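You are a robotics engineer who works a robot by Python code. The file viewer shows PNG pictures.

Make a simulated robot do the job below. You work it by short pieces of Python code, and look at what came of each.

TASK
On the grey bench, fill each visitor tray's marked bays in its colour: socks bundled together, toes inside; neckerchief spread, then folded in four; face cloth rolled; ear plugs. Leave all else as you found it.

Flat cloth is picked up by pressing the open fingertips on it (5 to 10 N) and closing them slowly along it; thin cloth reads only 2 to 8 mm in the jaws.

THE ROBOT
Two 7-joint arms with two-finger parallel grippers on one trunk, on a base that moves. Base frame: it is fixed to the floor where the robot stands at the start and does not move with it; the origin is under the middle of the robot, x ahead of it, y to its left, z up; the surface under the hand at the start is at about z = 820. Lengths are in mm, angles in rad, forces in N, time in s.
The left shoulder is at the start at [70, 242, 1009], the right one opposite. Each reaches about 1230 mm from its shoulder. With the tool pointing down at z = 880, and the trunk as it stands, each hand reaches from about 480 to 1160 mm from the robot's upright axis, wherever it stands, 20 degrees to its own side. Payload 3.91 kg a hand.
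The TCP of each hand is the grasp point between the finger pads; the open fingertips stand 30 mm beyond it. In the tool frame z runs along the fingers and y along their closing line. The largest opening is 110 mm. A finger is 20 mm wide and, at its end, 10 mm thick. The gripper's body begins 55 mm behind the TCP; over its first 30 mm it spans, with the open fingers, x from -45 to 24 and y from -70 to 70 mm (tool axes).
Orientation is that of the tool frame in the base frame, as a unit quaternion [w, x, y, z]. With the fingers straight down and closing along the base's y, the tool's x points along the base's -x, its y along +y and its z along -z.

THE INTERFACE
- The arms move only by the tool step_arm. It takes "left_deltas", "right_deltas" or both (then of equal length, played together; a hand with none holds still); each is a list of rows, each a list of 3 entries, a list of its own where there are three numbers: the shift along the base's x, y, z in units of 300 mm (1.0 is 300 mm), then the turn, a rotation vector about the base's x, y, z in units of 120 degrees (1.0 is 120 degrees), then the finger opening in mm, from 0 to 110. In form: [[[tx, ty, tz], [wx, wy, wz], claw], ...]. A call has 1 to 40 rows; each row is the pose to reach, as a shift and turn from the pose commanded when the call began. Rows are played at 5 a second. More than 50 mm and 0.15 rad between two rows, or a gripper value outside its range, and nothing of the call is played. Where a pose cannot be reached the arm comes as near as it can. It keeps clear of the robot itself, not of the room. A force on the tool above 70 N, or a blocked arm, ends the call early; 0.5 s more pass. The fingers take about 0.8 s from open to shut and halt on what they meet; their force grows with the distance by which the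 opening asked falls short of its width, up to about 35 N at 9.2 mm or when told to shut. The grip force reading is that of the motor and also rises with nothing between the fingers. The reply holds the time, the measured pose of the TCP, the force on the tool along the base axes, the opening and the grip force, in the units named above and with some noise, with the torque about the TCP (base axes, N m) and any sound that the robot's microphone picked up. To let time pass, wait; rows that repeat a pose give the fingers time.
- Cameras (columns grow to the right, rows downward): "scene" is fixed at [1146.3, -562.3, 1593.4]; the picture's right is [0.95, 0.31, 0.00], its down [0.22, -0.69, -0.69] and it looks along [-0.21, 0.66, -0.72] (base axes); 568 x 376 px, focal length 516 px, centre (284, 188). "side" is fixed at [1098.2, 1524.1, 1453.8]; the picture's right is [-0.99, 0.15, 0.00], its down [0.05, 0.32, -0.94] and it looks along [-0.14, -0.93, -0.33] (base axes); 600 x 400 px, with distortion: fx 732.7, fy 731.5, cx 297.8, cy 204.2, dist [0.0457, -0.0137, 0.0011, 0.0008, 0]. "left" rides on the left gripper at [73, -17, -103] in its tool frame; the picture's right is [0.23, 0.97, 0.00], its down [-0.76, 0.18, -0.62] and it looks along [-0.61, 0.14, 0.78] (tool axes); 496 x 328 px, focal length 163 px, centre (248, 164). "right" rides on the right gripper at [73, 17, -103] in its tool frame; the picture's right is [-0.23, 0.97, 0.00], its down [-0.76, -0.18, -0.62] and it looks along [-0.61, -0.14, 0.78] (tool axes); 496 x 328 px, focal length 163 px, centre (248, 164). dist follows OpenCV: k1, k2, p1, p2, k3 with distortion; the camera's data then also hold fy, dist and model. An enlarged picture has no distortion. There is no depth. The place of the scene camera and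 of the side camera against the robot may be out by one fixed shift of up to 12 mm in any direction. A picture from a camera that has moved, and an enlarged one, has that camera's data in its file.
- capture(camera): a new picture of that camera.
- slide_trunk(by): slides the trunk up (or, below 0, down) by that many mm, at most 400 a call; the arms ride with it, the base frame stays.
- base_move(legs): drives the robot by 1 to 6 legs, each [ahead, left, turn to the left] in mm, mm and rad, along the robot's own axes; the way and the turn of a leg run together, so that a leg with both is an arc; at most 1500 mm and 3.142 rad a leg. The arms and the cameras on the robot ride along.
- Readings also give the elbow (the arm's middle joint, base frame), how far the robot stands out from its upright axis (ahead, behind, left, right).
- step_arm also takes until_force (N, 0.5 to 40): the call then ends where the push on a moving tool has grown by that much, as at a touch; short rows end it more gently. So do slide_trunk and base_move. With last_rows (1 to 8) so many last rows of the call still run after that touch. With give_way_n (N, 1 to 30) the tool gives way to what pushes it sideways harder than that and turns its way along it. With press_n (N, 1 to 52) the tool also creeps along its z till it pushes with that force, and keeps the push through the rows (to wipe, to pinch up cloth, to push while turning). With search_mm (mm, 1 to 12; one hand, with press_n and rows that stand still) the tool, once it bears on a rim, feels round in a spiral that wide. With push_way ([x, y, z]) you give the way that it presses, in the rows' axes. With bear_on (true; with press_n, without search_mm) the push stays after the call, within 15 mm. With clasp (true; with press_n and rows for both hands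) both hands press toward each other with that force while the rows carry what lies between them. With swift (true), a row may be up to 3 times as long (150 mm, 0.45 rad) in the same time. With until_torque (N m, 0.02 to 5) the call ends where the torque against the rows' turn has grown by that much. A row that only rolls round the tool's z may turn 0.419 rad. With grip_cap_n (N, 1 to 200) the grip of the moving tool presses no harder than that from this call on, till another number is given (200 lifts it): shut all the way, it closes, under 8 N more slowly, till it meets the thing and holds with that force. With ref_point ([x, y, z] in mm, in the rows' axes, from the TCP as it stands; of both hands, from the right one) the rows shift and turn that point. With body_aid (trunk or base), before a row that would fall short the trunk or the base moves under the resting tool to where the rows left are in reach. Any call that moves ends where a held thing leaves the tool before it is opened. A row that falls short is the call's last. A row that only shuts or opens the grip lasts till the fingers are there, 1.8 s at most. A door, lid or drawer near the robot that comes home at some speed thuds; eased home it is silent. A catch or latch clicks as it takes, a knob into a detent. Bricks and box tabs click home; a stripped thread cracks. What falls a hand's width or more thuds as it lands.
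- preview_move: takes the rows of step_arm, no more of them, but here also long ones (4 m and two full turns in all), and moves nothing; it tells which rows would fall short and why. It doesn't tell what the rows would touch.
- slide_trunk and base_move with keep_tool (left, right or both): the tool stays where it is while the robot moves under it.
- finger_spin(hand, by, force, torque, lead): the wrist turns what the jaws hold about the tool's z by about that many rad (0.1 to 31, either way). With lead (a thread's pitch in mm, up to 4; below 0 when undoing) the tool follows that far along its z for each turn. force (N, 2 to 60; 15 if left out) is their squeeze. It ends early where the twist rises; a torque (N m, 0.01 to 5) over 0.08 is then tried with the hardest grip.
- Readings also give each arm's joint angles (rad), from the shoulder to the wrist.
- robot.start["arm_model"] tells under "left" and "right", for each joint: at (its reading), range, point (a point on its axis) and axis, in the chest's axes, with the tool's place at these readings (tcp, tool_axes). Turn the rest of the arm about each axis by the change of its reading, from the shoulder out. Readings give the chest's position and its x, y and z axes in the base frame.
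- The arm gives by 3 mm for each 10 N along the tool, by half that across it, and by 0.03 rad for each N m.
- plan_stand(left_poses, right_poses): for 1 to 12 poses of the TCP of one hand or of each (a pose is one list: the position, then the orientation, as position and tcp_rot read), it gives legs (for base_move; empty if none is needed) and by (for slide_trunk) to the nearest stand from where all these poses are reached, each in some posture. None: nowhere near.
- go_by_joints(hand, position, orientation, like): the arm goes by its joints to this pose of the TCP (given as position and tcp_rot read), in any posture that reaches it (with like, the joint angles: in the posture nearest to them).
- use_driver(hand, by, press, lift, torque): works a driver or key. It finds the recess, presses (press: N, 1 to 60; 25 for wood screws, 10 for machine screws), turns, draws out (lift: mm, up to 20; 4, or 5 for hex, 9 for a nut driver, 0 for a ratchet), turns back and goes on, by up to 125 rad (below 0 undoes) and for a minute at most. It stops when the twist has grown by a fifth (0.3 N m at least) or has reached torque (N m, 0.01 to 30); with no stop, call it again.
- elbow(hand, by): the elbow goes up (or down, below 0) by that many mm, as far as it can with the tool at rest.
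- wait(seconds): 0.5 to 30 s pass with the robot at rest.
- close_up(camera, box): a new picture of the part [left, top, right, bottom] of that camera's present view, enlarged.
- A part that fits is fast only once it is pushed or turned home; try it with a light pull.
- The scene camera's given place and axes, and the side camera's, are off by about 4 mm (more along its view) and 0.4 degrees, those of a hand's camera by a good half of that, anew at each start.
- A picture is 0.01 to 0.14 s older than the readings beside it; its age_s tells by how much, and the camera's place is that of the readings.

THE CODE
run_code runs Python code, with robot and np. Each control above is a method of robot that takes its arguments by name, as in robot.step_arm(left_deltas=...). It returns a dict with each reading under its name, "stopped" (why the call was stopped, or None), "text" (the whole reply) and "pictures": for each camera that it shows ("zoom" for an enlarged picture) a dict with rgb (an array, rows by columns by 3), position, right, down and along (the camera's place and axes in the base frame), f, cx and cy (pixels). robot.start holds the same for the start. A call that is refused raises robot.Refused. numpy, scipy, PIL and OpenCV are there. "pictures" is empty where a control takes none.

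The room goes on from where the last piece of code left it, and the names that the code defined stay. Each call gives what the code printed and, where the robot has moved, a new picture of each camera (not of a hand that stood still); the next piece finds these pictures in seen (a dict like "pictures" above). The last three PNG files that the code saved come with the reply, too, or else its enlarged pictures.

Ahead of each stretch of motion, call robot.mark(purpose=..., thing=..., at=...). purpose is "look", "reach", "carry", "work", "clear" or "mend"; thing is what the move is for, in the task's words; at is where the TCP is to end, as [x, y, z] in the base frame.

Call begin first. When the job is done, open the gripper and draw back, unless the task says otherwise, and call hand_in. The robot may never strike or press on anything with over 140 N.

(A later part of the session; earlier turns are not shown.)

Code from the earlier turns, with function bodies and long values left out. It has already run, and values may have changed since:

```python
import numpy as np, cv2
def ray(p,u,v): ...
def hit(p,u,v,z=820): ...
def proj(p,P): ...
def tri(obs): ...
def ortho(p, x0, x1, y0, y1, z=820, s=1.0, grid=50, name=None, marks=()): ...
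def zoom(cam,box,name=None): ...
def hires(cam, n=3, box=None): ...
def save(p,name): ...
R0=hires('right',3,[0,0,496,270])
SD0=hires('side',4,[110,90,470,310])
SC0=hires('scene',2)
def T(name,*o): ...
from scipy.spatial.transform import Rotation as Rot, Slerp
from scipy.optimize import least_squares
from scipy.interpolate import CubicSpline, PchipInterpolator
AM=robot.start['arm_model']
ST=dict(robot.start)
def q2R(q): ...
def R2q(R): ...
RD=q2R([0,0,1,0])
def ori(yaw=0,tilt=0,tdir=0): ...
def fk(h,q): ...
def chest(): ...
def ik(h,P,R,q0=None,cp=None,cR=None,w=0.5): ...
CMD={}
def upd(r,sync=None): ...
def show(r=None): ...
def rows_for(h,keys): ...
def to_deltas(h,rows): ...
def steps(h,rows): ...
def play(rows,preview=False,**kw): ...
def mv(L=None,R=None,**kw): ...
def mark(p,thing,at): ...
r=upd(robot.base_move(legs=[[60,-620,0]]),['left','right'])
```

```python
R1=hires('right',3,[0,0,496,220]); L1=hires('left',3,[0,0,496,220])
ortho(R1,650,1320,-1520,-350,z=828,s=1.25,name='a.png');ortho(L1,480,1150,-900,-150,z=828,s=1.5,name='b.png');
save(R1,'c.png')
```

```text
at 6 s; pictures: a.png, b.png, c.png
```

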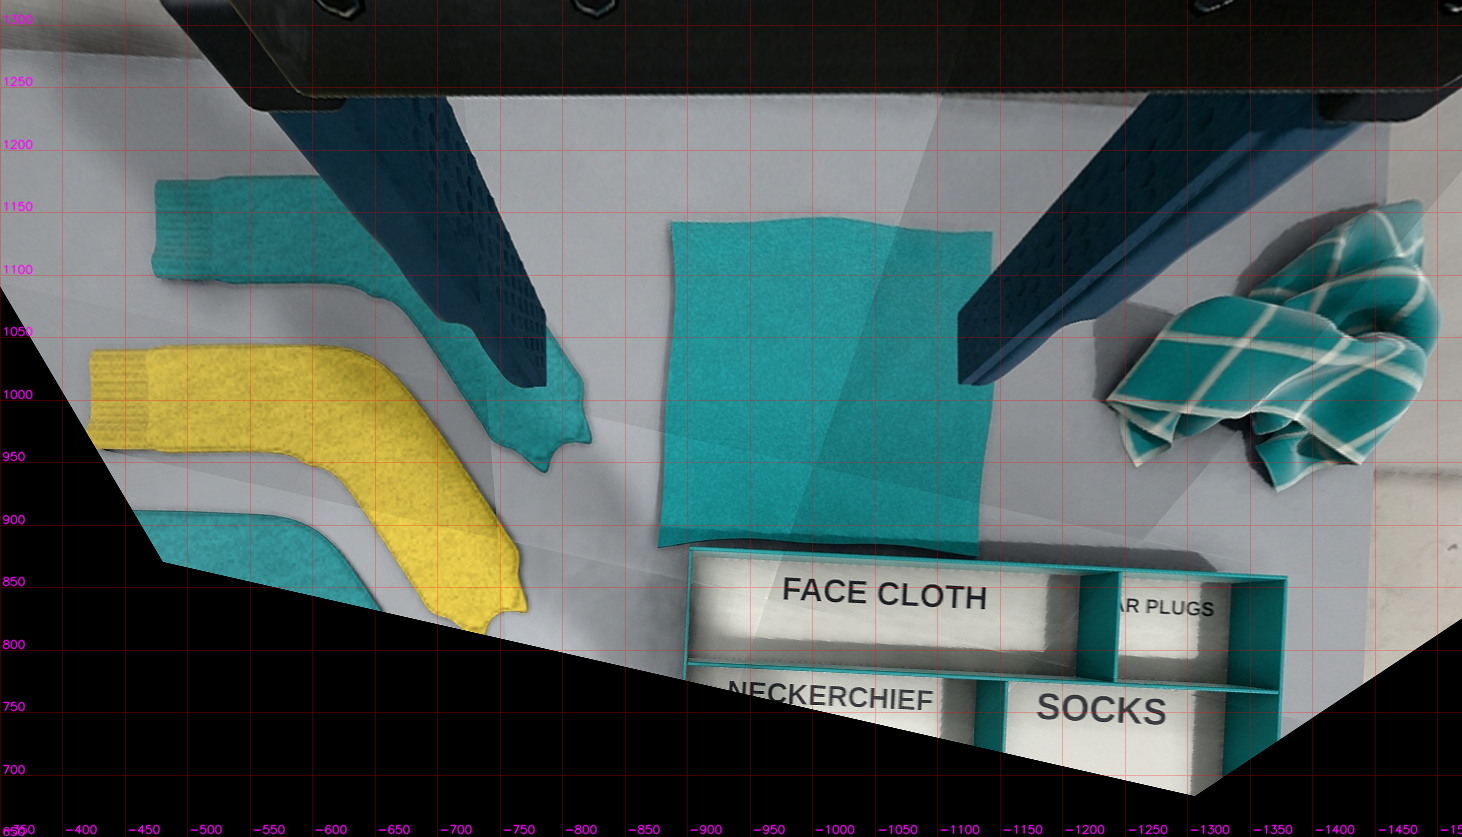

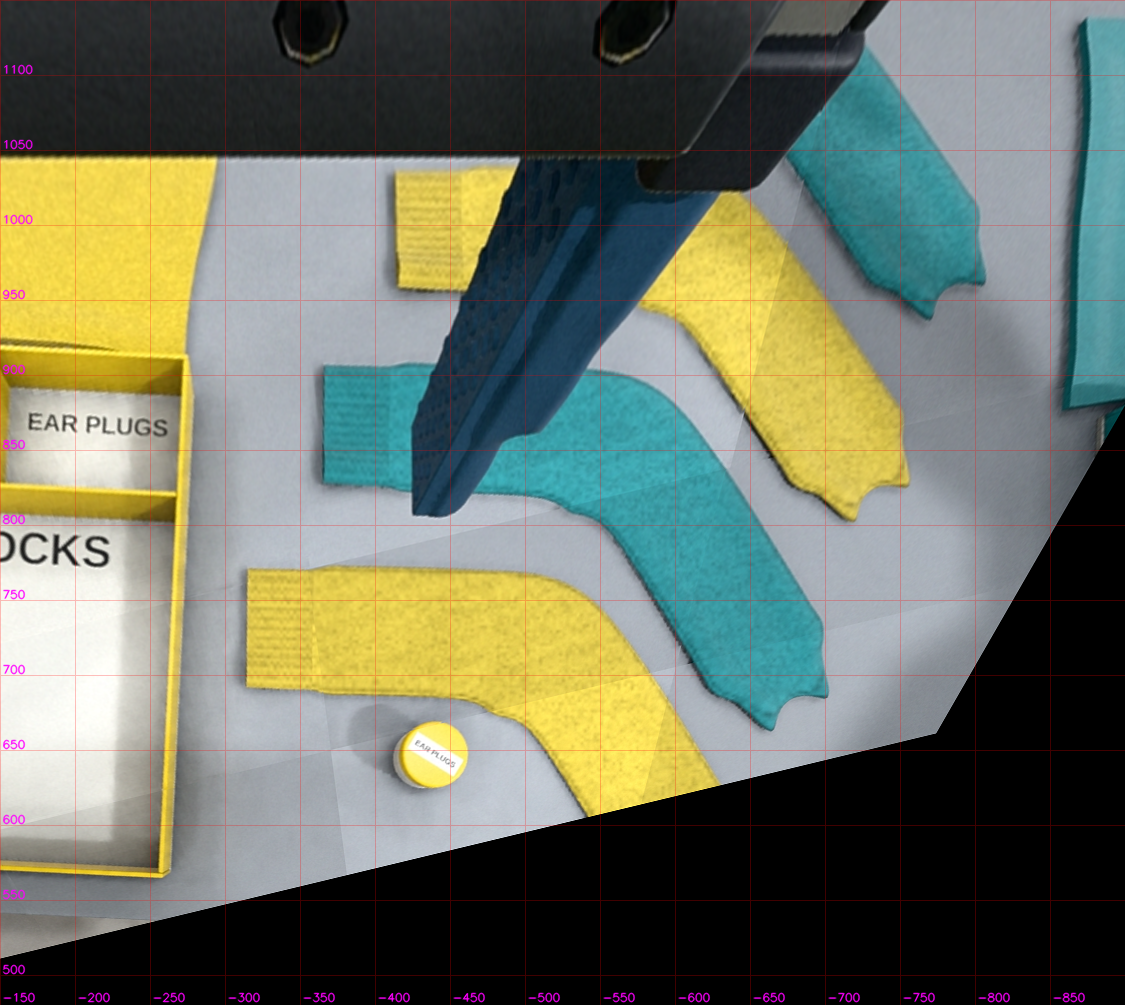

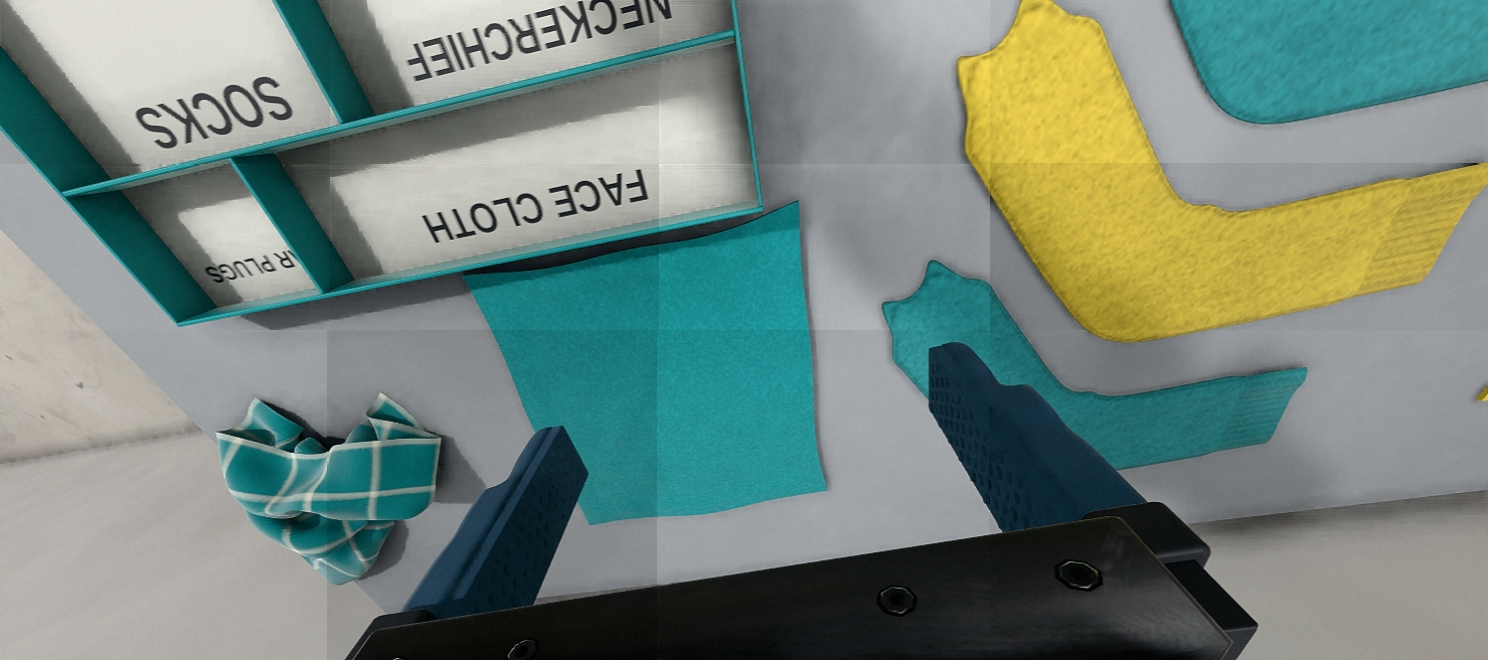

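```python
gL=np.array([1136,-548,872.]); gR=np.array([1022,-748,872.])
L=[(17,gL+[-15,8,60],ori(-90),44),(23,gL,None,44)]
R=[(17,gR+[-5,-6,60],ori(33.5),44),(23,gR,None,44)]
mv(L,R,preview=True)
mark('reach','teal sock',gR-[0,0,15])
r=mv(L,R)
if not r['stopped']:
    r=mv([(6,gL-[0,0,24],None,None)],[(6,gR-[0,0,24],None,None)],until_force=3)
```

```text
left rows 23 max step 46.3 0.139
right rows 23 max step 22.4 0.051
every row is in reach
t=11.8 stop=None
  L p=[1136.5 -550.2  871.5] F=[0.1 0.1 0.1] gap=43.7 grip=0.0 q=[ 1.51  0.12 -1.66  0.63  1.61 -1.45 -1.06]
  R p=[1021.4 -749.4  873.2] F=[ 0.3 -0.2  0.1] gap=43.9 grip=0.1 q=[ 1.5   0.49 -1.63  1.26  1.54 -1.46  0.2 ]
  | left joints allow a turn about the tool's z of: [1.745, -4.014] right joints allow a turn about the tool's z of: [2.793, -3.142]
t=13.7 stop=stopped in row 6 (left hand): the force on the tool changed by as much as was asked; the commanded pose now lies on the row's line, as far along as the tool got
  L p=[1135.9 -550.1  854. ] F=[0.2 0.  0.4] gap=43.7 grip=0.0 q=[ 1.49  0.11 -1.66  0.62  1.6  -1.44 -1.07]
  R p=[1020.8 -749.2  853.7] F=[ 0.2 -0.3  0.2] gap=43.9 grip=0.0 q=[ 1.48  0.48 -1.63  1.25  1.52 -1.44  0.2 ]
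  | left joints allow a turn about the tool's z of: [1.745, -4.014] right joints allow a turn about the tool's z of: [2.793, -3.142] stopped in row 6 (left hand): the force on the tool changed by as much as was asked; the commanded pose now lies on the row's line, as far along as the tool got
at 14 s; pictures: scene, right, left, side
```

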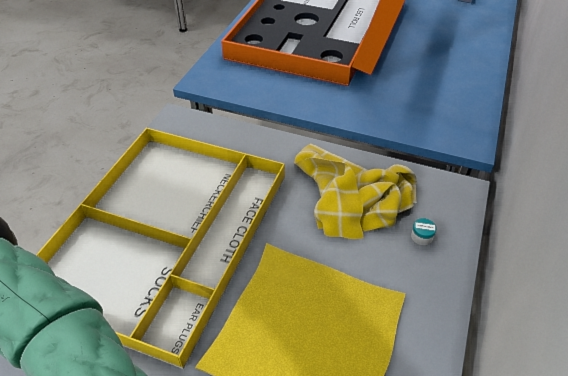

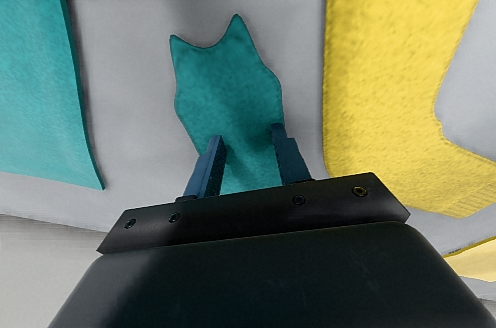

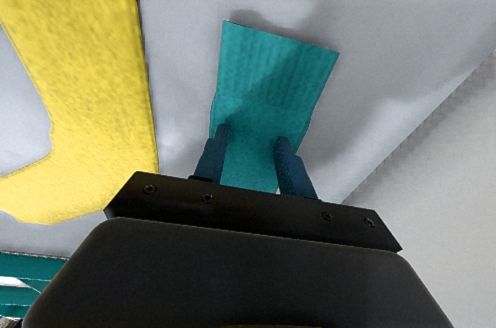

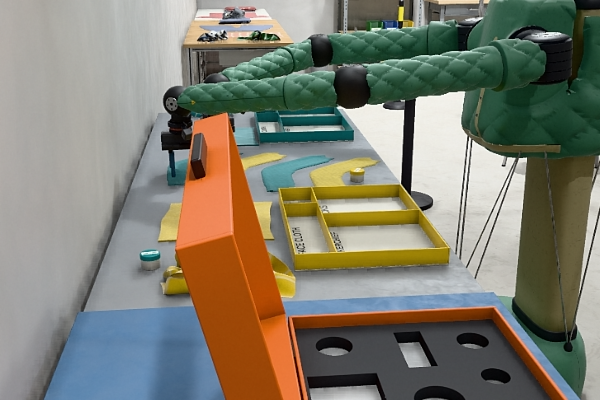

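```python
def pinch(hs,n=7,rate=5,pre=3,end=0,shift=None):
    rows={}
    for h in hs:
        P,R,g=CMD[h]; gs=[g]*pre+list(np.arange(g-rate,max(end,13),-rate))+[end]*3
        sh=np.zeros(3) if shift is None or h not in shift else np.array(shift[h],float)
        rows[h]=[(P+sh*(g-x)/max(g-end,1),R,x) for x in gs]
    return play(rows,press_n=n)
r=pinch(['left','right'])
a=zoom('right',[130,0,370,200],'a.png'); b=zoom('left',[130,0,370,200],'b.png')
```

```text
t=24.5 stop=None
  L p=[1136.4 -549.9  852.5] F=[-1.4 -0.5  5.9] gap=4.6 grip=3.9 q=[ 1.48  0.1  -1.64  0.6   1.58 -1.44 -1.08]
  R p=[1021.  -750.1  852. ] F=[-0.5  0.1  6.8] gap=3.4 grip=34.9 q=[ 1.47  0.48 -1.62  1.25  1.51 -1.44  0.2 ]
  | left joints allow a turn about the tool's z of: [1.745, -4.014] right joints allow a turn about the tool's z of: [2.793, -3.142]
at 24 s; pictures: scene, right, left, side, a.png, b.png
```

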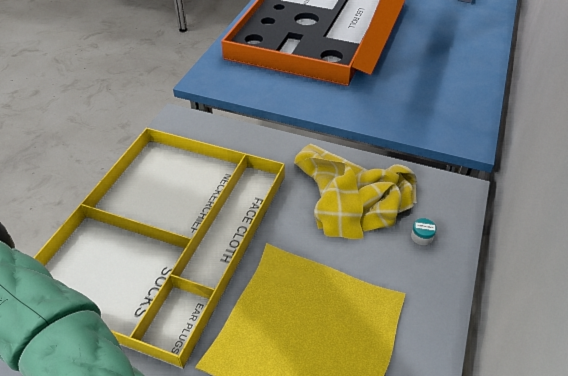

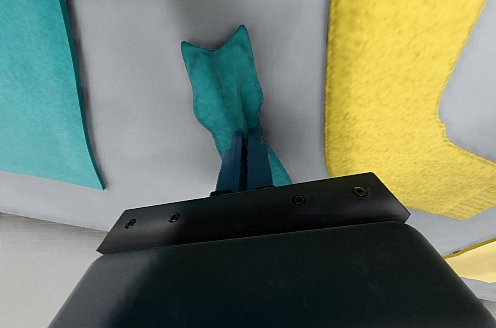

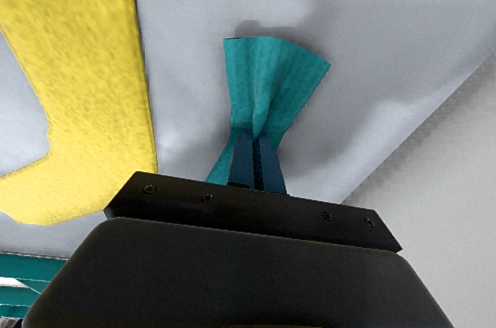

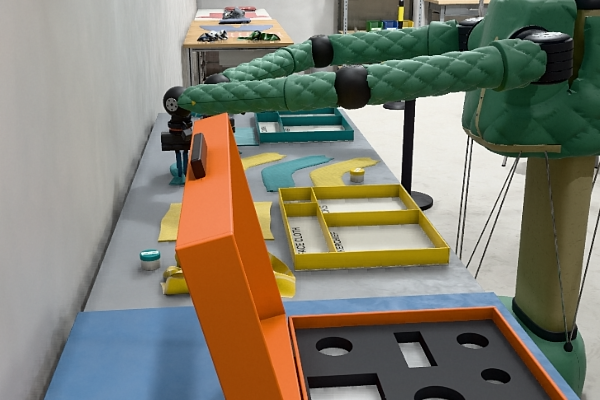

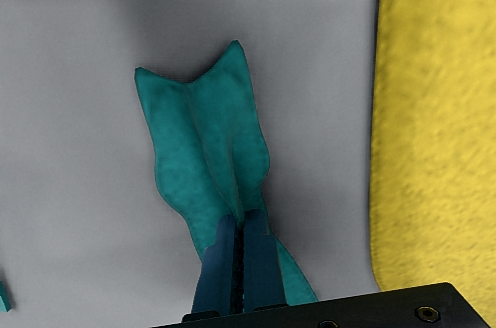

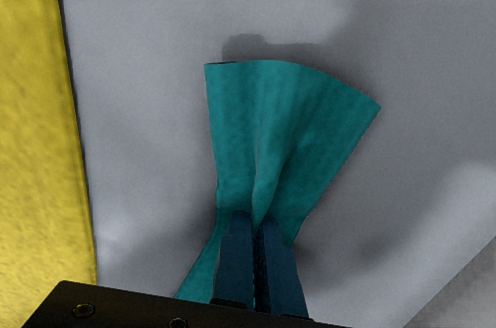

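```python
pL=CMD['left'][0].copy(); pR=CMD['right'][0].copy()
tL=np.array([pL[0]-268,pL[1]+101,905]); tR=np.array([pR[0]-272,pR[1]+103,905])
mark('carry','teal sock',[tR[0],tR[1],862])
r=mv([(5,pL+[-8,3,55],None,0),(11,(pL+tL)/2*[1,1,0]+[0,0,945],None,0),(18,tL,None,0)],
     [(5,pR+[-8,3,55],None,0),(11,(pR+tR)/2*[1,1,0]+[0,0,945],None,0),(18,tR,None,0)])
a=zoom('side',[230,130,350,210],'a.png')
```

```text
t=29.1 stop=None
  L p=[ 867.1 -447.7  903.1] F=[-0.2  0.   0. ] gap=4.3 grip=3.6 q=[ 1.56  0.7  -1.67  1.73  1.54 -1.46 -0.55]
  R p=[ 749.2 -646.   901.9] F=[0.1 0.1 0.1] gap=3.4 grip=35.2 q=[ 1.51  0.6  -1.62  1.96  1.48 -1.51  0.79]
  | left joints allow a turn about the tool's z of: [2.443, -3.491] right joints allow a turn about the tool's z of: [2.269, -3.665]
at 30 s; pictures: scene, right, left, side, a.png
```

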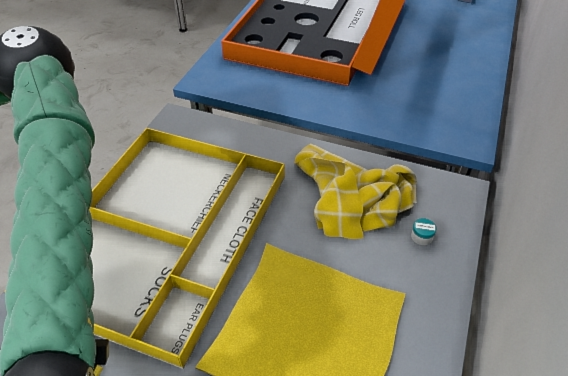

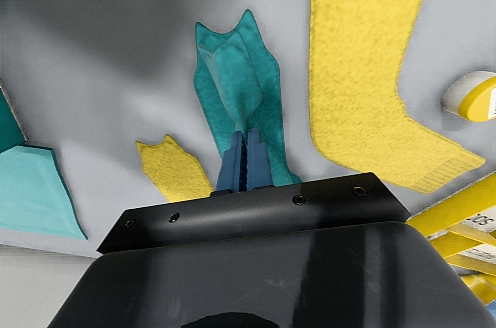

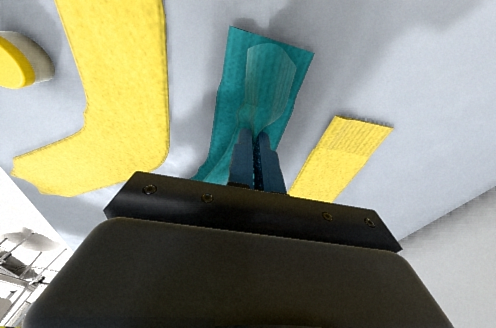

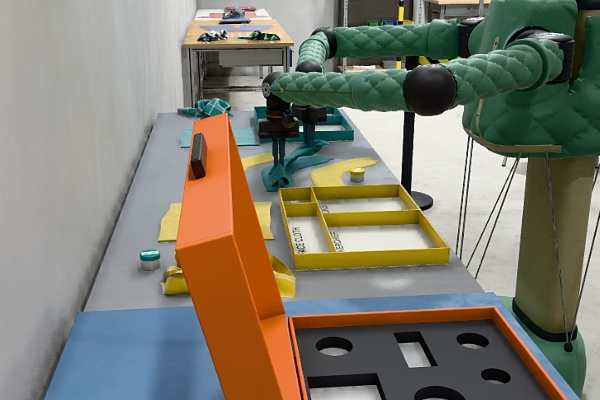

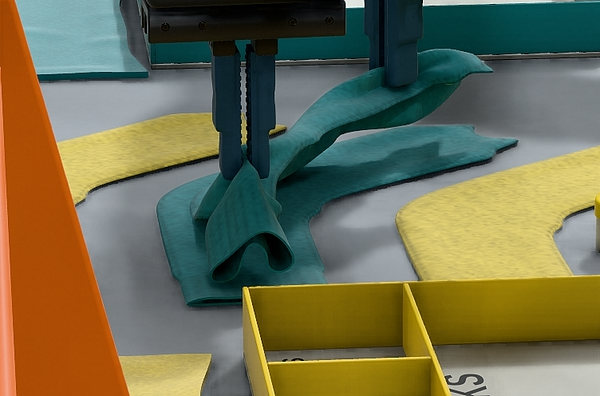

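```python
pL=CMD['left'][0].copy(); pR=CMD['right'][0].copy()
dL=np.array([pL[0]-1,pL[1]+1,860]); dR=np.array([pR[0],pR[1],860])
r=mv([(4,pL+[6,-3,-18],None,0),(9,dL,None,0),(10,None,None,14),(15,None,None,46),(16,None,None,46)],
     [(4,pR+[6,-3,-18],None,0),(9,dR,None,0),(10,None,None,14),(15,None,None,46),(16,None,None,46)])
a=zoom('side',[240,130,340,200],'a.png')
```

```text
t=37.8 stop=None
  L p=[ 866.  -446.8  857.8] F=[0.2 0.  0.3] gap=46.3 grip=0.0 q=[ 1.51  0.7  -1.68  1.72  1.49 -1.42 -0.55]
  R p=[ 749.1 -646.2  856.1] F=[0.  0.1 0.6] gap=46.1 grip=0.1 q=[ 1.46  0.6  -1.66  1.94  1.42 -1.47  0.78]
  | left joints allow a turn about the tool's z of: [2.443, -3.491] right joints allow a turn about the tool's z of: [2.269, -3.665]
at 38 s; pictures: scene, right, left, side, a.png
```

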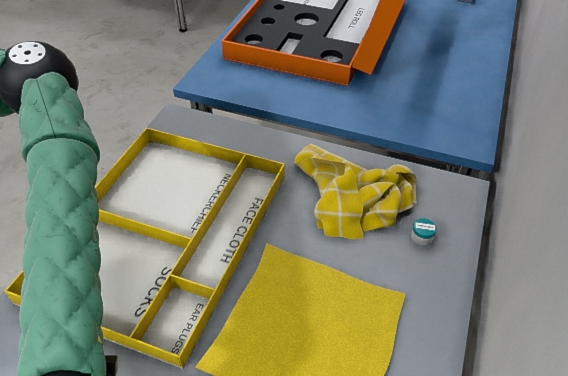

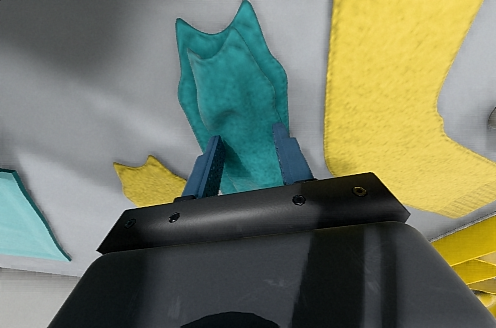

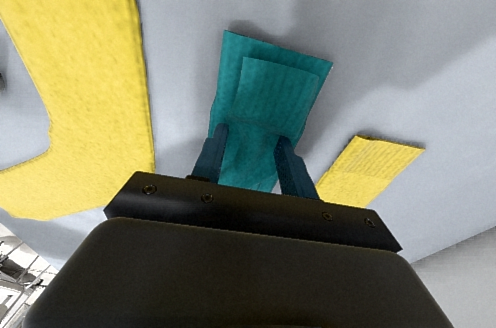

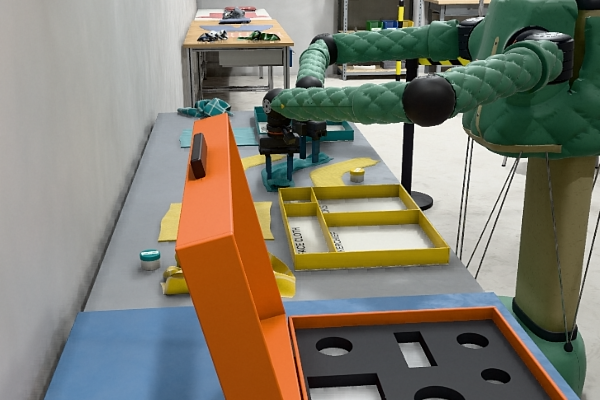

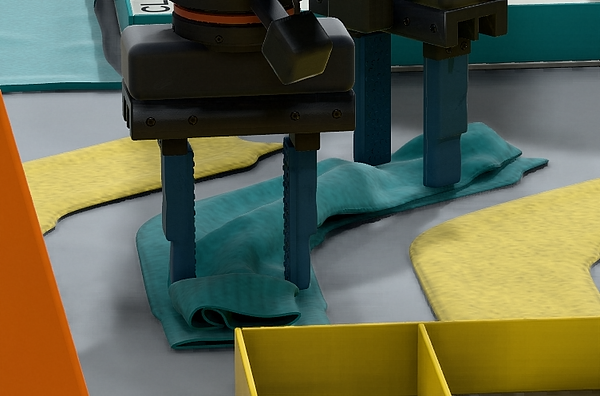

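```python
def sync(*hs):
    for h in hs or('left','right'):
        CMD[h][0]=np.array(ST[h+'_position'],float)
sync()
def hd(a): return np.array([np.cos(np.radians(a)),np.sin(np.radians(a)),0])
Z=np.array([0,0,1.])
u=hd(33.5); toeB=np.array([675,-684,0.])
pL=CMD['left'][0].copy(); pR=CMD['right'][0].copy()
aR=toeB+u*28+Z*930
L=[(4,pL+[0,0,45],None,46),(14,[985,-330,985],ori(-105,22,-115),46)]
R=[(4,pR+[0,0,45],None,46),(18,aR,ori(-56.5),60)]
mark('reach','teal sock toes',aR-[0,0,76])
r=mv(L,R)
a=zoom('side',[250,130,350,200],'a.png')
p=hires('right',2,[100,0,400,220]); ortho(p,600,950,-760,-340,z=832,s=2,name='b.png')
p=hires('left',2,[60,0,440,220]); ortho(p,600,950,-760,-340,z=832,s=2,name='c.png')
```

```text
Traceback (most recent call last):
  File "code14", line 14, in <module>
    r=mv(L,R)
  File "code8", line 62, in mv
    return play(rows,**kw)
  File "code8", line 44, in play
    elif not kw.get('swift'): assert d<=50 and a<=0.15,(h,d,a)
                                     ^^^^^^^^^^^^^^^^^
AssertionError: ('right', np.float64(15.218784881999227), 0.16668202224468065)
at 38 s; pictures: none, as the robot has not moved
```

```python
def mv(L=None,R=None,**kw):
    k=1.0
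    while True:
        rows={}
        for h,K in(('left',L),('right',R)):
            if K:
                n=K[-1][0]; kk=max(1,round(n*k))/n
                rows[h]=rows_for(h,[(t*kk,p,r,g) for t,p,r,g in K])
        lim=(147,0.44) if kw.get('swift') else (49,0.147)
        if all(steps(h,v)[0]<=lim[0] and steps(h,v)[1]<=lim[1] for h,v in rows.items()): break
        k*=1.05
    return play(rows,**kw)
r=mv(L,R)
a=zoom('side',[250,130,350,200],'a.png')
p=hires('right',2,[100,0,400,220]); ortho(p,600,950,-760,-340,z=832,s=2,name='b.png')
p=hires('left',2,[60,0,440,220]); ortho(p,600,950,-760,-340,z=832,s=2,name='c.png')
```

```text
t=43.4 stop=None
  L p=[ 984.7 -330.3  985.5] F=[0.  0.  0.2] gap=46.3 grip=0.1 q=[ 1.53  0.72 -1.48  1.28  1.9  -1.56 -1.28]
  R p=[ 698.  -668.7  930.2] F=[0.  0.  0.1] gap=61.2 grip=0.1 q=[ 1.51  0.67 -1.57  2.1   1.5  -1.57  2.42]
  | left joints allow a turn about the tool's z of: [1.745, -4.538] right joints allow a turn about the tool's z of: [0.524, -5.411]
at 43 s; pictures: scene, right, left, side, a.png, b.png, c.png
```

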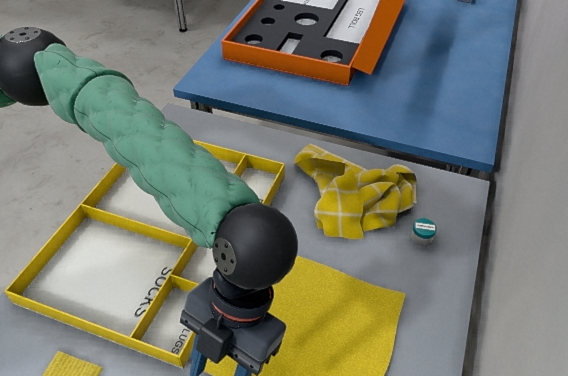

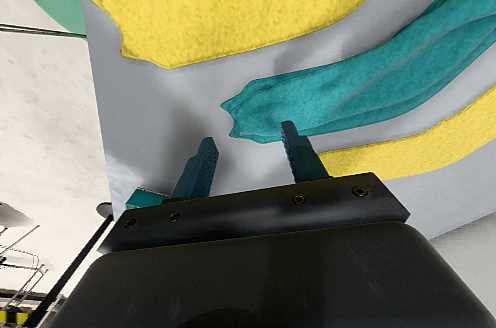

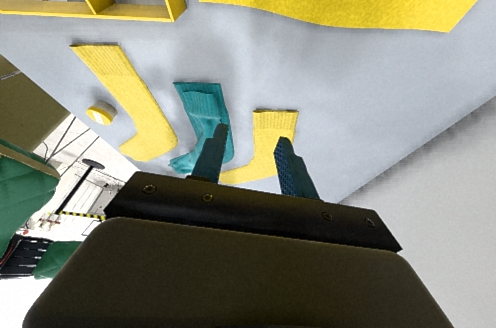

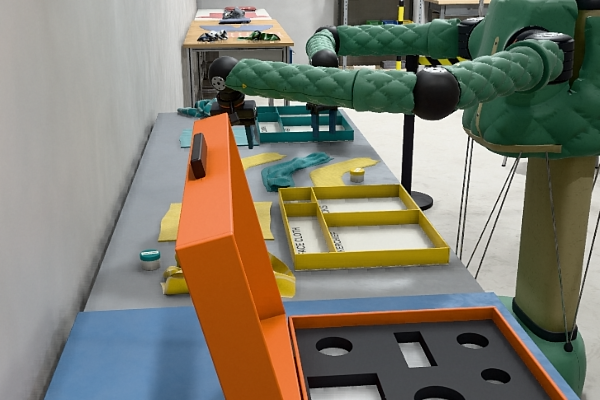

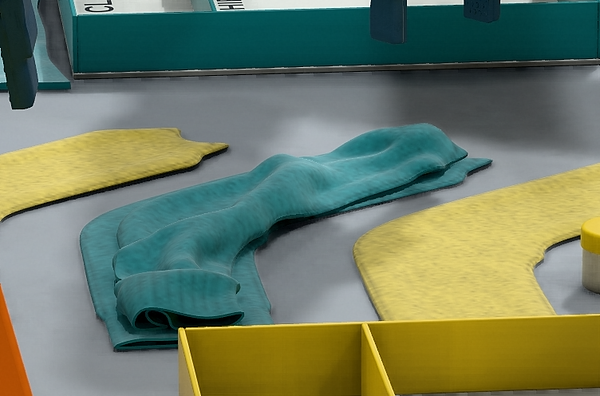

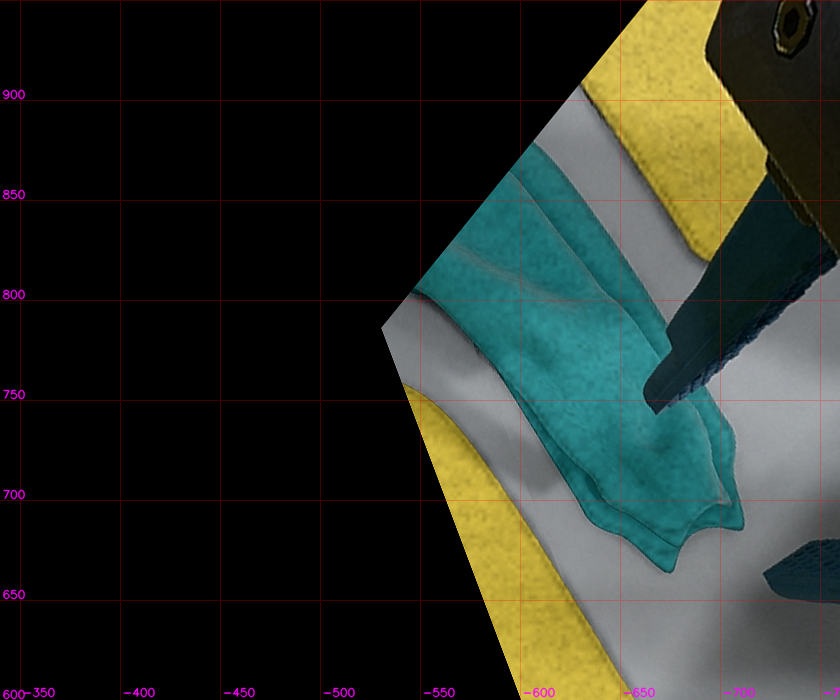

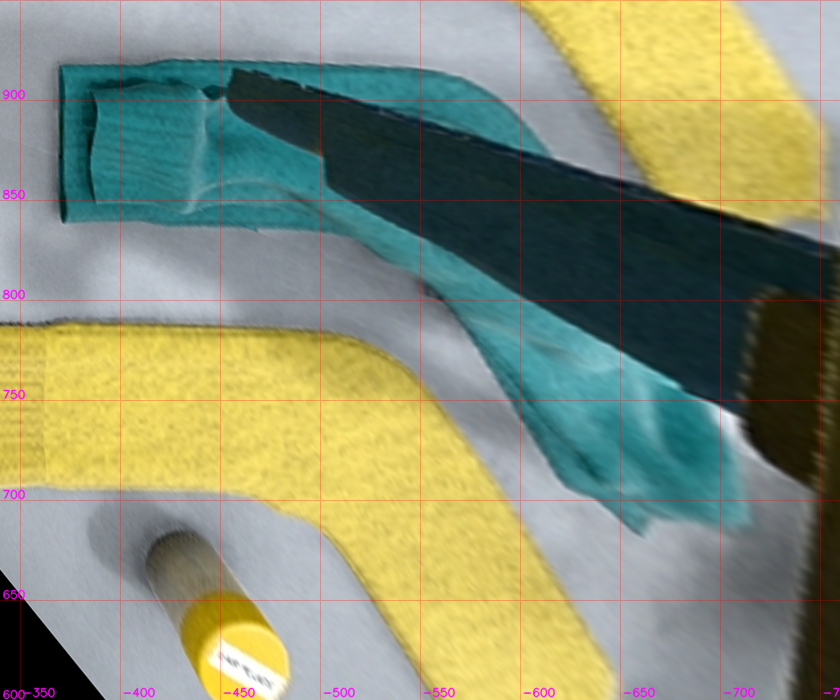

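```python
L2=hires('left',3,[0,0,496,220]); R2=hires('right',3,[0,0,496,220])
save(L1,'a.png'); save(L2,'b.png'); save(R2,'c.png')
```

```text
at 43 s; pictures: a.png, b.png, c.png
```

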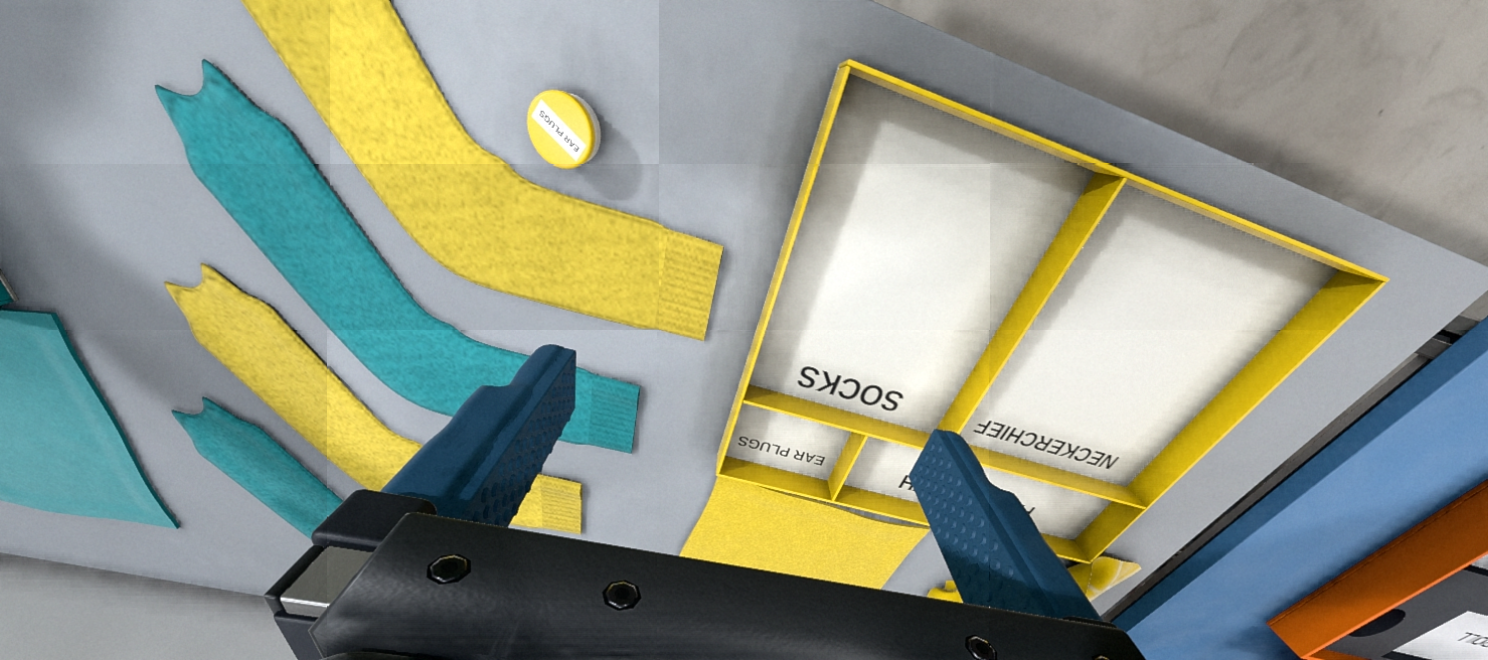

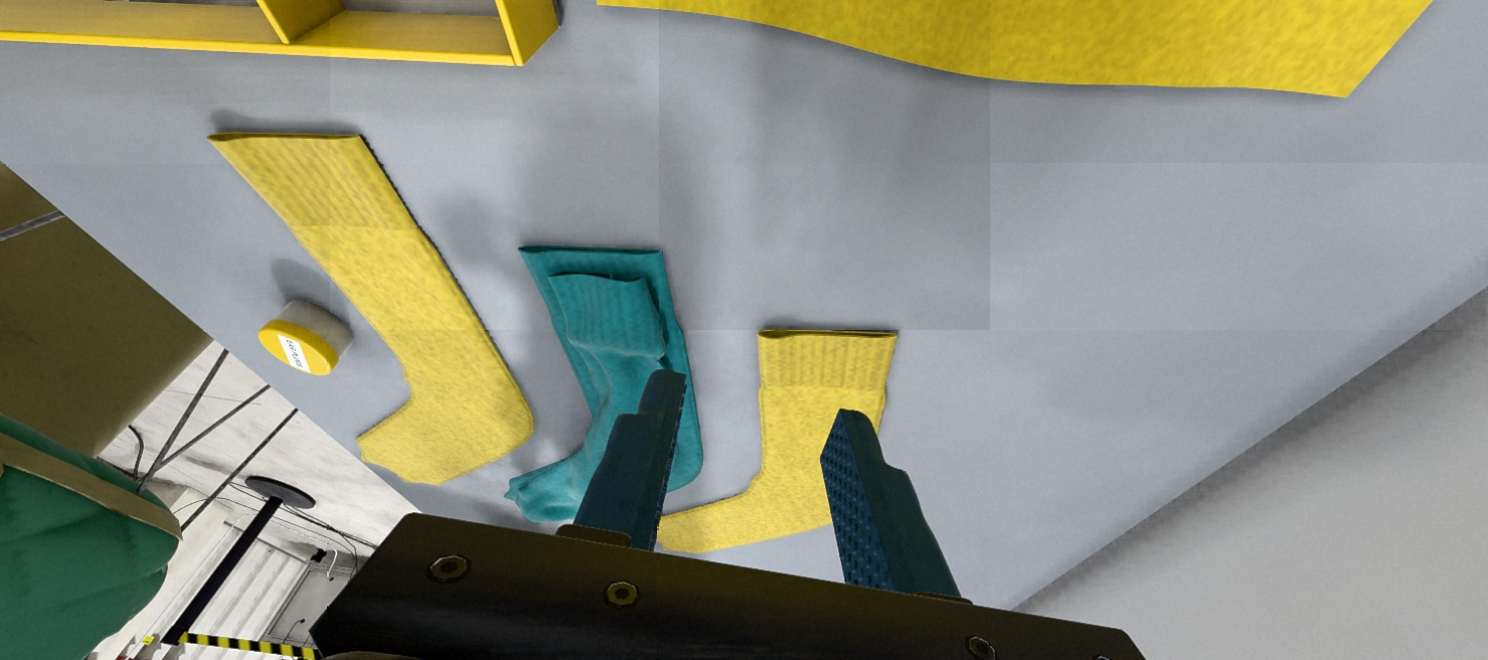

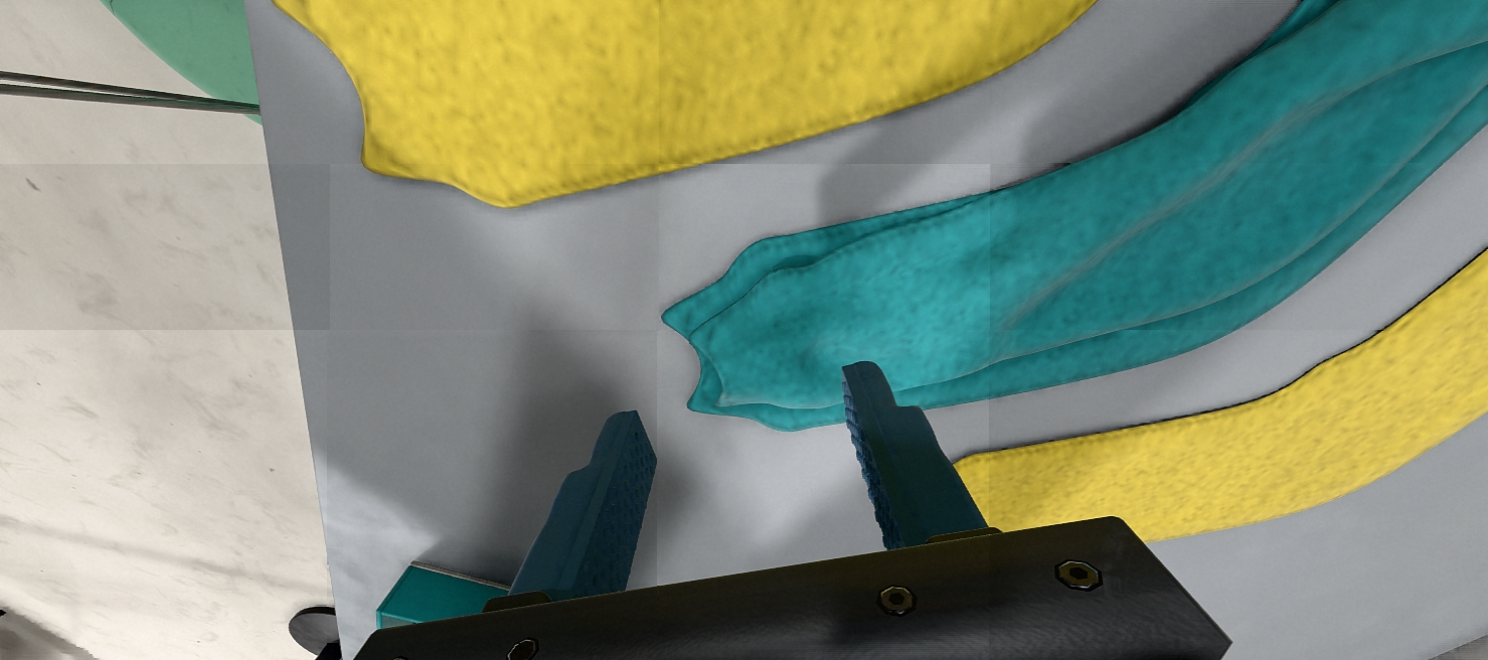

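```python
V=dict(R0=('right',R0),R1=('right',R1),R2=('right',R2),L1=('left',L1),L2=('left',L2),SD=('side',SD0),SC=('scene',SC0))
F={
'tfr':(None,dict(R0=(823,421),SD=(675,393),SC=(359,711),L1=(719,474),L2=(521,64))),
'tfl':(None,dict(SD=(738,657),SC=(570,327),L1=(1090,562))),
'tnl':(None,dict(SD=(1357,630),SC=(295,257),L1=(1388,279))),
'tnr':(None,dict(SD=(1162,376),L1=(848,61))),
'd1':(None,dict(R0=(1150,172),SD=(828,450),SC=(343,549),L1=(866,433))),
'd2':(None,dict(R0=(1094,378),SD=(691,454),SC=(429,579),L1=(834,499))),
'd4':(None,dict(SD=(906,649),SC=(492,308),L1=(1147,508))),
'd5':(None,dict(R0=(811,236),SD=(806,390),SC=(265,675),L1=(741,401),L2=(287,42))),
'fnl':(825,dict(R0=(1326,362),SD=(657,595),SC=(532,486))),
'fnr':(825,dict(SD=(648,446),SC=(391,735),L2=(597,4))),
'ffl':(825,dict(SD=(192,602),SC=(811,586))),
'ffr':(825,dict(SD=(243,453),L2=(1346,97))),
'Bcf':(825,dict(R0=(672,451),SD=(626,403),L1=(632,452),L2=(663,251))),
'Bcn':(825,dict(R0=(625,324),L1=(639,386),L2=(519,249))),
'Acf':(825,dict(R0=(686,162),L1=(703,339),L2=(361,136))),
'Acn':(825,dict(SC=(119,703),L1=(723,245),L2=(208,137))),
'Ccn':(825,dict(R0=(630,528),L1=(580,483),L2=(759,332))),
'Ccf':(825,dict(R1=(1419,282),L1=(581,533),L2=(898,332))),
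'Ct1':(825,dict(R0=(35,421),SD=(709,262),L1=(204,263))),
'Ct2':(825,dict(R0=(31,466),R1=(959,57),L1=(164,282))),
'Dt1':(825,dict(R0=(181,586),R1=(931,260),L1=(204,397),SD=(533,255))),
'Dt2':(825,dict(R0=(171,611),R1=(882,303),L1=(172,411))),
'Bt1':(825,dict(SD=(896,273),L1=(204,59),R2=(661,317))),
'Bt2':(825,dict(L1=(155,85),R2=(687,407))),
'gfl':(825,dict(R1=(827,490),L1=(174,526),SD=(283,226),R0=(274,722))),
'gnl':(825,dict(R1=(799,201),L1=(50,313),SD=(597,217))),
'gtray':(None,dict(R1=(761,210),SD=(593,169))),
'gtray2':(None,dict(R1=(178,324),SD=(577,66))),
}
cams=['right','left','side','scene']
def corr(p,c):
    M=np.array([p['right'],p['down'],p['along']],float).T
    M2=M@Rot.from_rotvec(c[3:6]).as_matrix()
    q=dict(p); q['position']=np.array(p['position'])+M@c[:3]; q['right'],q['down'],q['along']=M2.T
    return q
names=list(F)
X0=np.array([tri([(V[k][1],*uv) for k,uv in F[n][1].items()])[0] for n in names])
def resid(x):
    C={c:x[6*i:6*i+6]*[1,1,1,1e-3,1e-3,1e-3] for i,c in enumerate(cams)}; X=x[24:].reshape(-1,3)
    VV={k:corr(p,C[c]) for k,(c,p) in V.items()}; out=[]
    for n,P in zip(names,X):
        for k,uv in F[n][1].items(): out+=list((proj(VV[k],P)-uv)/2.0)
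        if F[n][0]: out.append((P[2]-F[n][0])/1.0)
    for i,c in enumerate(cams):
        s=(3,5) if i<2 else (9,8); out+=list(x[6*i:6*i+3]/s[0])+list(x[6*i+3:6*i+6]/s[1])
    return np.array(out)
s=least_squares(resid,np.r_[np.zeros(24),X0.ravel()],loss='soft_l1')
print('rms',np.sqrt(np.mean(s.fun**2)),np.abs(s.fun).max())
CC={c:s.x[6*i:6*i+6]*[1,1,1,1e-3,1e-3,1e-3] for i,c in enumerate(cams)}
for i,c in enumerate(cams): print(c,s.x[6*i:6*i+6])
FX=dict(zip(names,s.x[24:].reshape(-1,3)))
for n in names: print(n,FX[n].round(1))
```

```text
rms 0.5481216417269194 2.2105086164847876
right [ 1.11  0.46 -2.73 -3.46 -1.23 -4.23]
left [-3.66  0.12 -4.73  0.76 -0.69 -3.93]
side [-5.81  9.77  1.56  1.74  0.83  0.64]
scene [-0.51  1.28 -2.06 -3.31 -4.58  2.44]
tfr [ 887.1 -282.4  860.1]
tfl [909.5 161.6 860.7]
tnl [586.5 174.7 861.3]
tnr [ 565.9 -268.   861. ]
d1 [ 809.3 -154.1  860.3]
d2 [ 891.4 -157.4  860.5]
d4 [823.1 164.3 861. ]
d5 [ 802.6 -275.8  860.4]
fnl [930.8 -17.7 825.3]
fnr [ 905.7 -276.8  825.3]
ffl [1192.6  -45.7  825.1]
ffr [1168.8 -304.9  825.3]
Bcf [ 909.9 -372.8  824.5]
Bcn [ 829.  -372.3  825.4]
Acf [ 770.9 -321.   823.8]
Acn [ 689.7 -319.9  825.9]
Ccn [ 961.4 -421.7  825.3]
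Ccf [1041.2 -418.   824.1]
Ct1 [ 805.  -730.5  824.7]
Ct2 [ 829.3 -769.5  824.8]
Dt1 [ 943.1 -783.9  824.3]
Dt2 [ 967.3 -821.3  824.7]
Bt1 [ 663.1 -677.8  824.5]
Bt2 [ 686.  -715.5  824.8]
gfl [1143.5 -890.   825.4]
gnl [ 882.  -876.9  825.9]
gtray [ 877.8 -902.7  862.2]
gtray2 [  855.4 -1341.9   862.3]
at 43 s; pictures: none, as the robot has not moved
```

```python
_zoom0=zoom
def zoom(cam,box,name=None):
    return corr(_zoom0(cam,box,name),CC[cam])
def cap(cam): return corr(robot.capture(camera=cam)['pictures'][cam],CC[cam])
def tcp(tip,R): return np.array(tip,float)-30*R.as_matrix()[:,2]
toeB=np.array([674.5,-696.7,0.])
c=toeB+u*28
mark('reach','teal sock toes',c+Z*853)
r=mv(R=[(6,c+Z*875,None,58),(9,c+Z*856,None,58)])
r=pinch(['right'],n=7,rate=6,pre=3,shift={'right':u*22})
a=zoom('right',[130,30,370,200],'a.png'); a=zoom('side',[270,135,350,190],'b.png')
```

```text
t=45.5 stop=None
  L p=[ 984.7 -330.3  985.4] F=[0.1 0.1 0.2] gap=46.3 grip=0.1 q=[ 1.53  0.72 -1.48  1.28  1.9  -1.56 -1.28]
  R p=[ 697.8 -681.5  856.5] F=[0.  0.2 1.1] gap=58.1 grip=0.0 q=[ 1.43  0.68 -1.63  2.08  1.39 -1.5   2.4 ]
  | right joints allow a turn about the tool's z of: [0.524, -5.411]
t=48.6 stop=None
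  L p=[ 984.6 -330.1  985.6] F=[-0.1  0.   0.2] gap=46.3 grip=0.0 q=[ 1.53  0.72 -1.48  1.28  1.9  -1.56 -1.28]
  R p=[ 715.6 -669.1  854.6] F=[-0.5 -1.4  6.9] gap=3.1 grip=35.4 q=[ 1.42  0.65 -1.62  2.03  1.39 -1.5   2.38]
  | right joints allow a turn about the tool's z of: [0.698, -5.236]
at 49 s; pictures: scene, right, side, a.png, b.png
```

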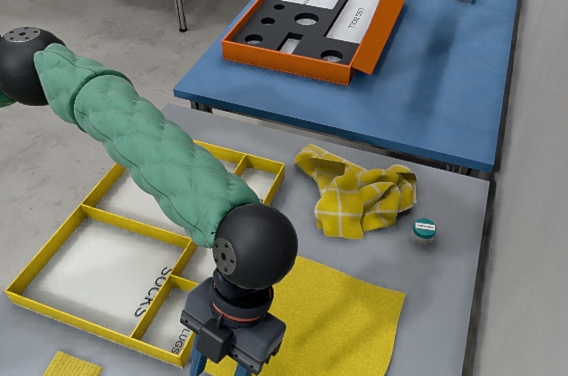

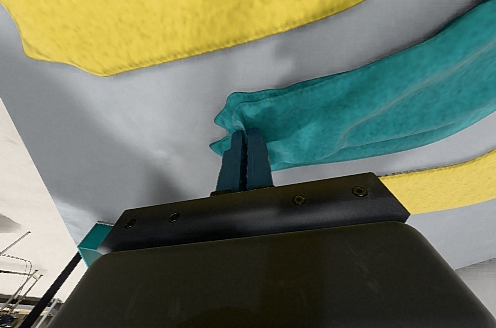

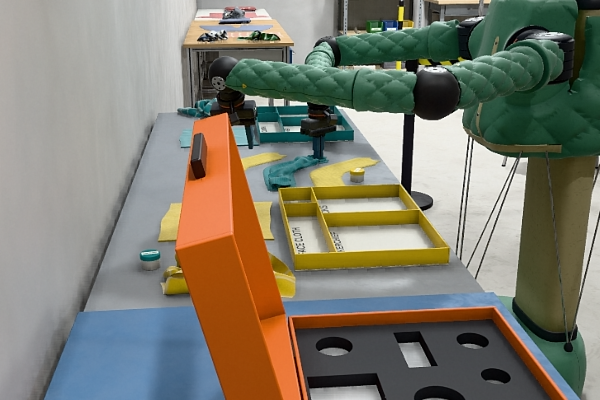

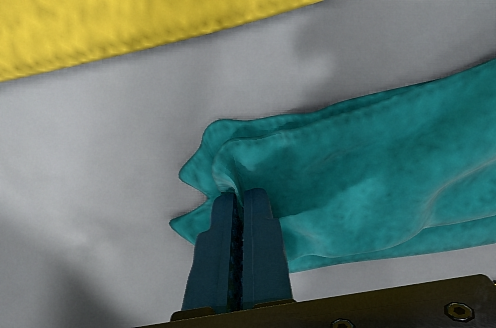

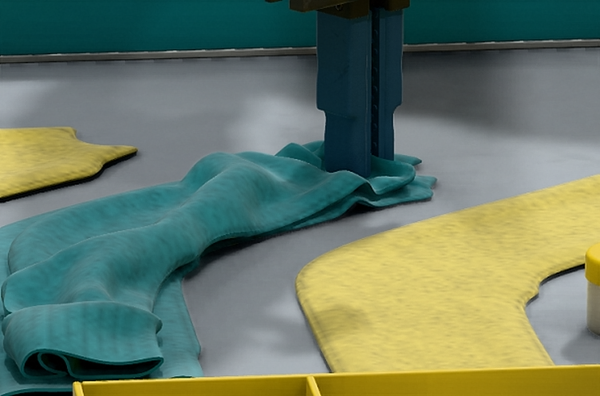

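```python
def SP(s,z,o=0): return toeB+u*s+Z*z+hd(123.5)*o
def key(t,tip,R,g=None): return (t,tcp(tip,R),R,g)
mark('work','teal socks',tcp(SP(124,845),ori(-56.5,38,213.5)))
r=mv(R=[key(4,SP(66,850),ori(-56.5,10,213.5),0),key(8,SP(94,872),ori(-56.5,22,213.5),0)])
a=zoom('right',[130,30,370,200],'a.png'); a=zoom('side',[270,135,350,190],'b.png')
```

```text
t=50.8 stop=None
  L p=[ 984.5 -330.3  985.3] F=[ 0.1  0.1 -0.1] gap=46.3 grip=0.0 q=[ 1.52  0.72 -1.48  1.29  1.9  -1.56 -1.27]
  R p=[ 762.1 -638.6  896.8] F=[ 0.1 -0.3  0.2] gap=2.9 grip=35.6 q=[ 1.51  0.47 -1.65  1.74  1.74 -1.77  2.28]
  | right joints allow a turn about the tool's z of: [0.698, -5.236]
at 51 s; pictures: scene, right, side, a.png, b.png
```

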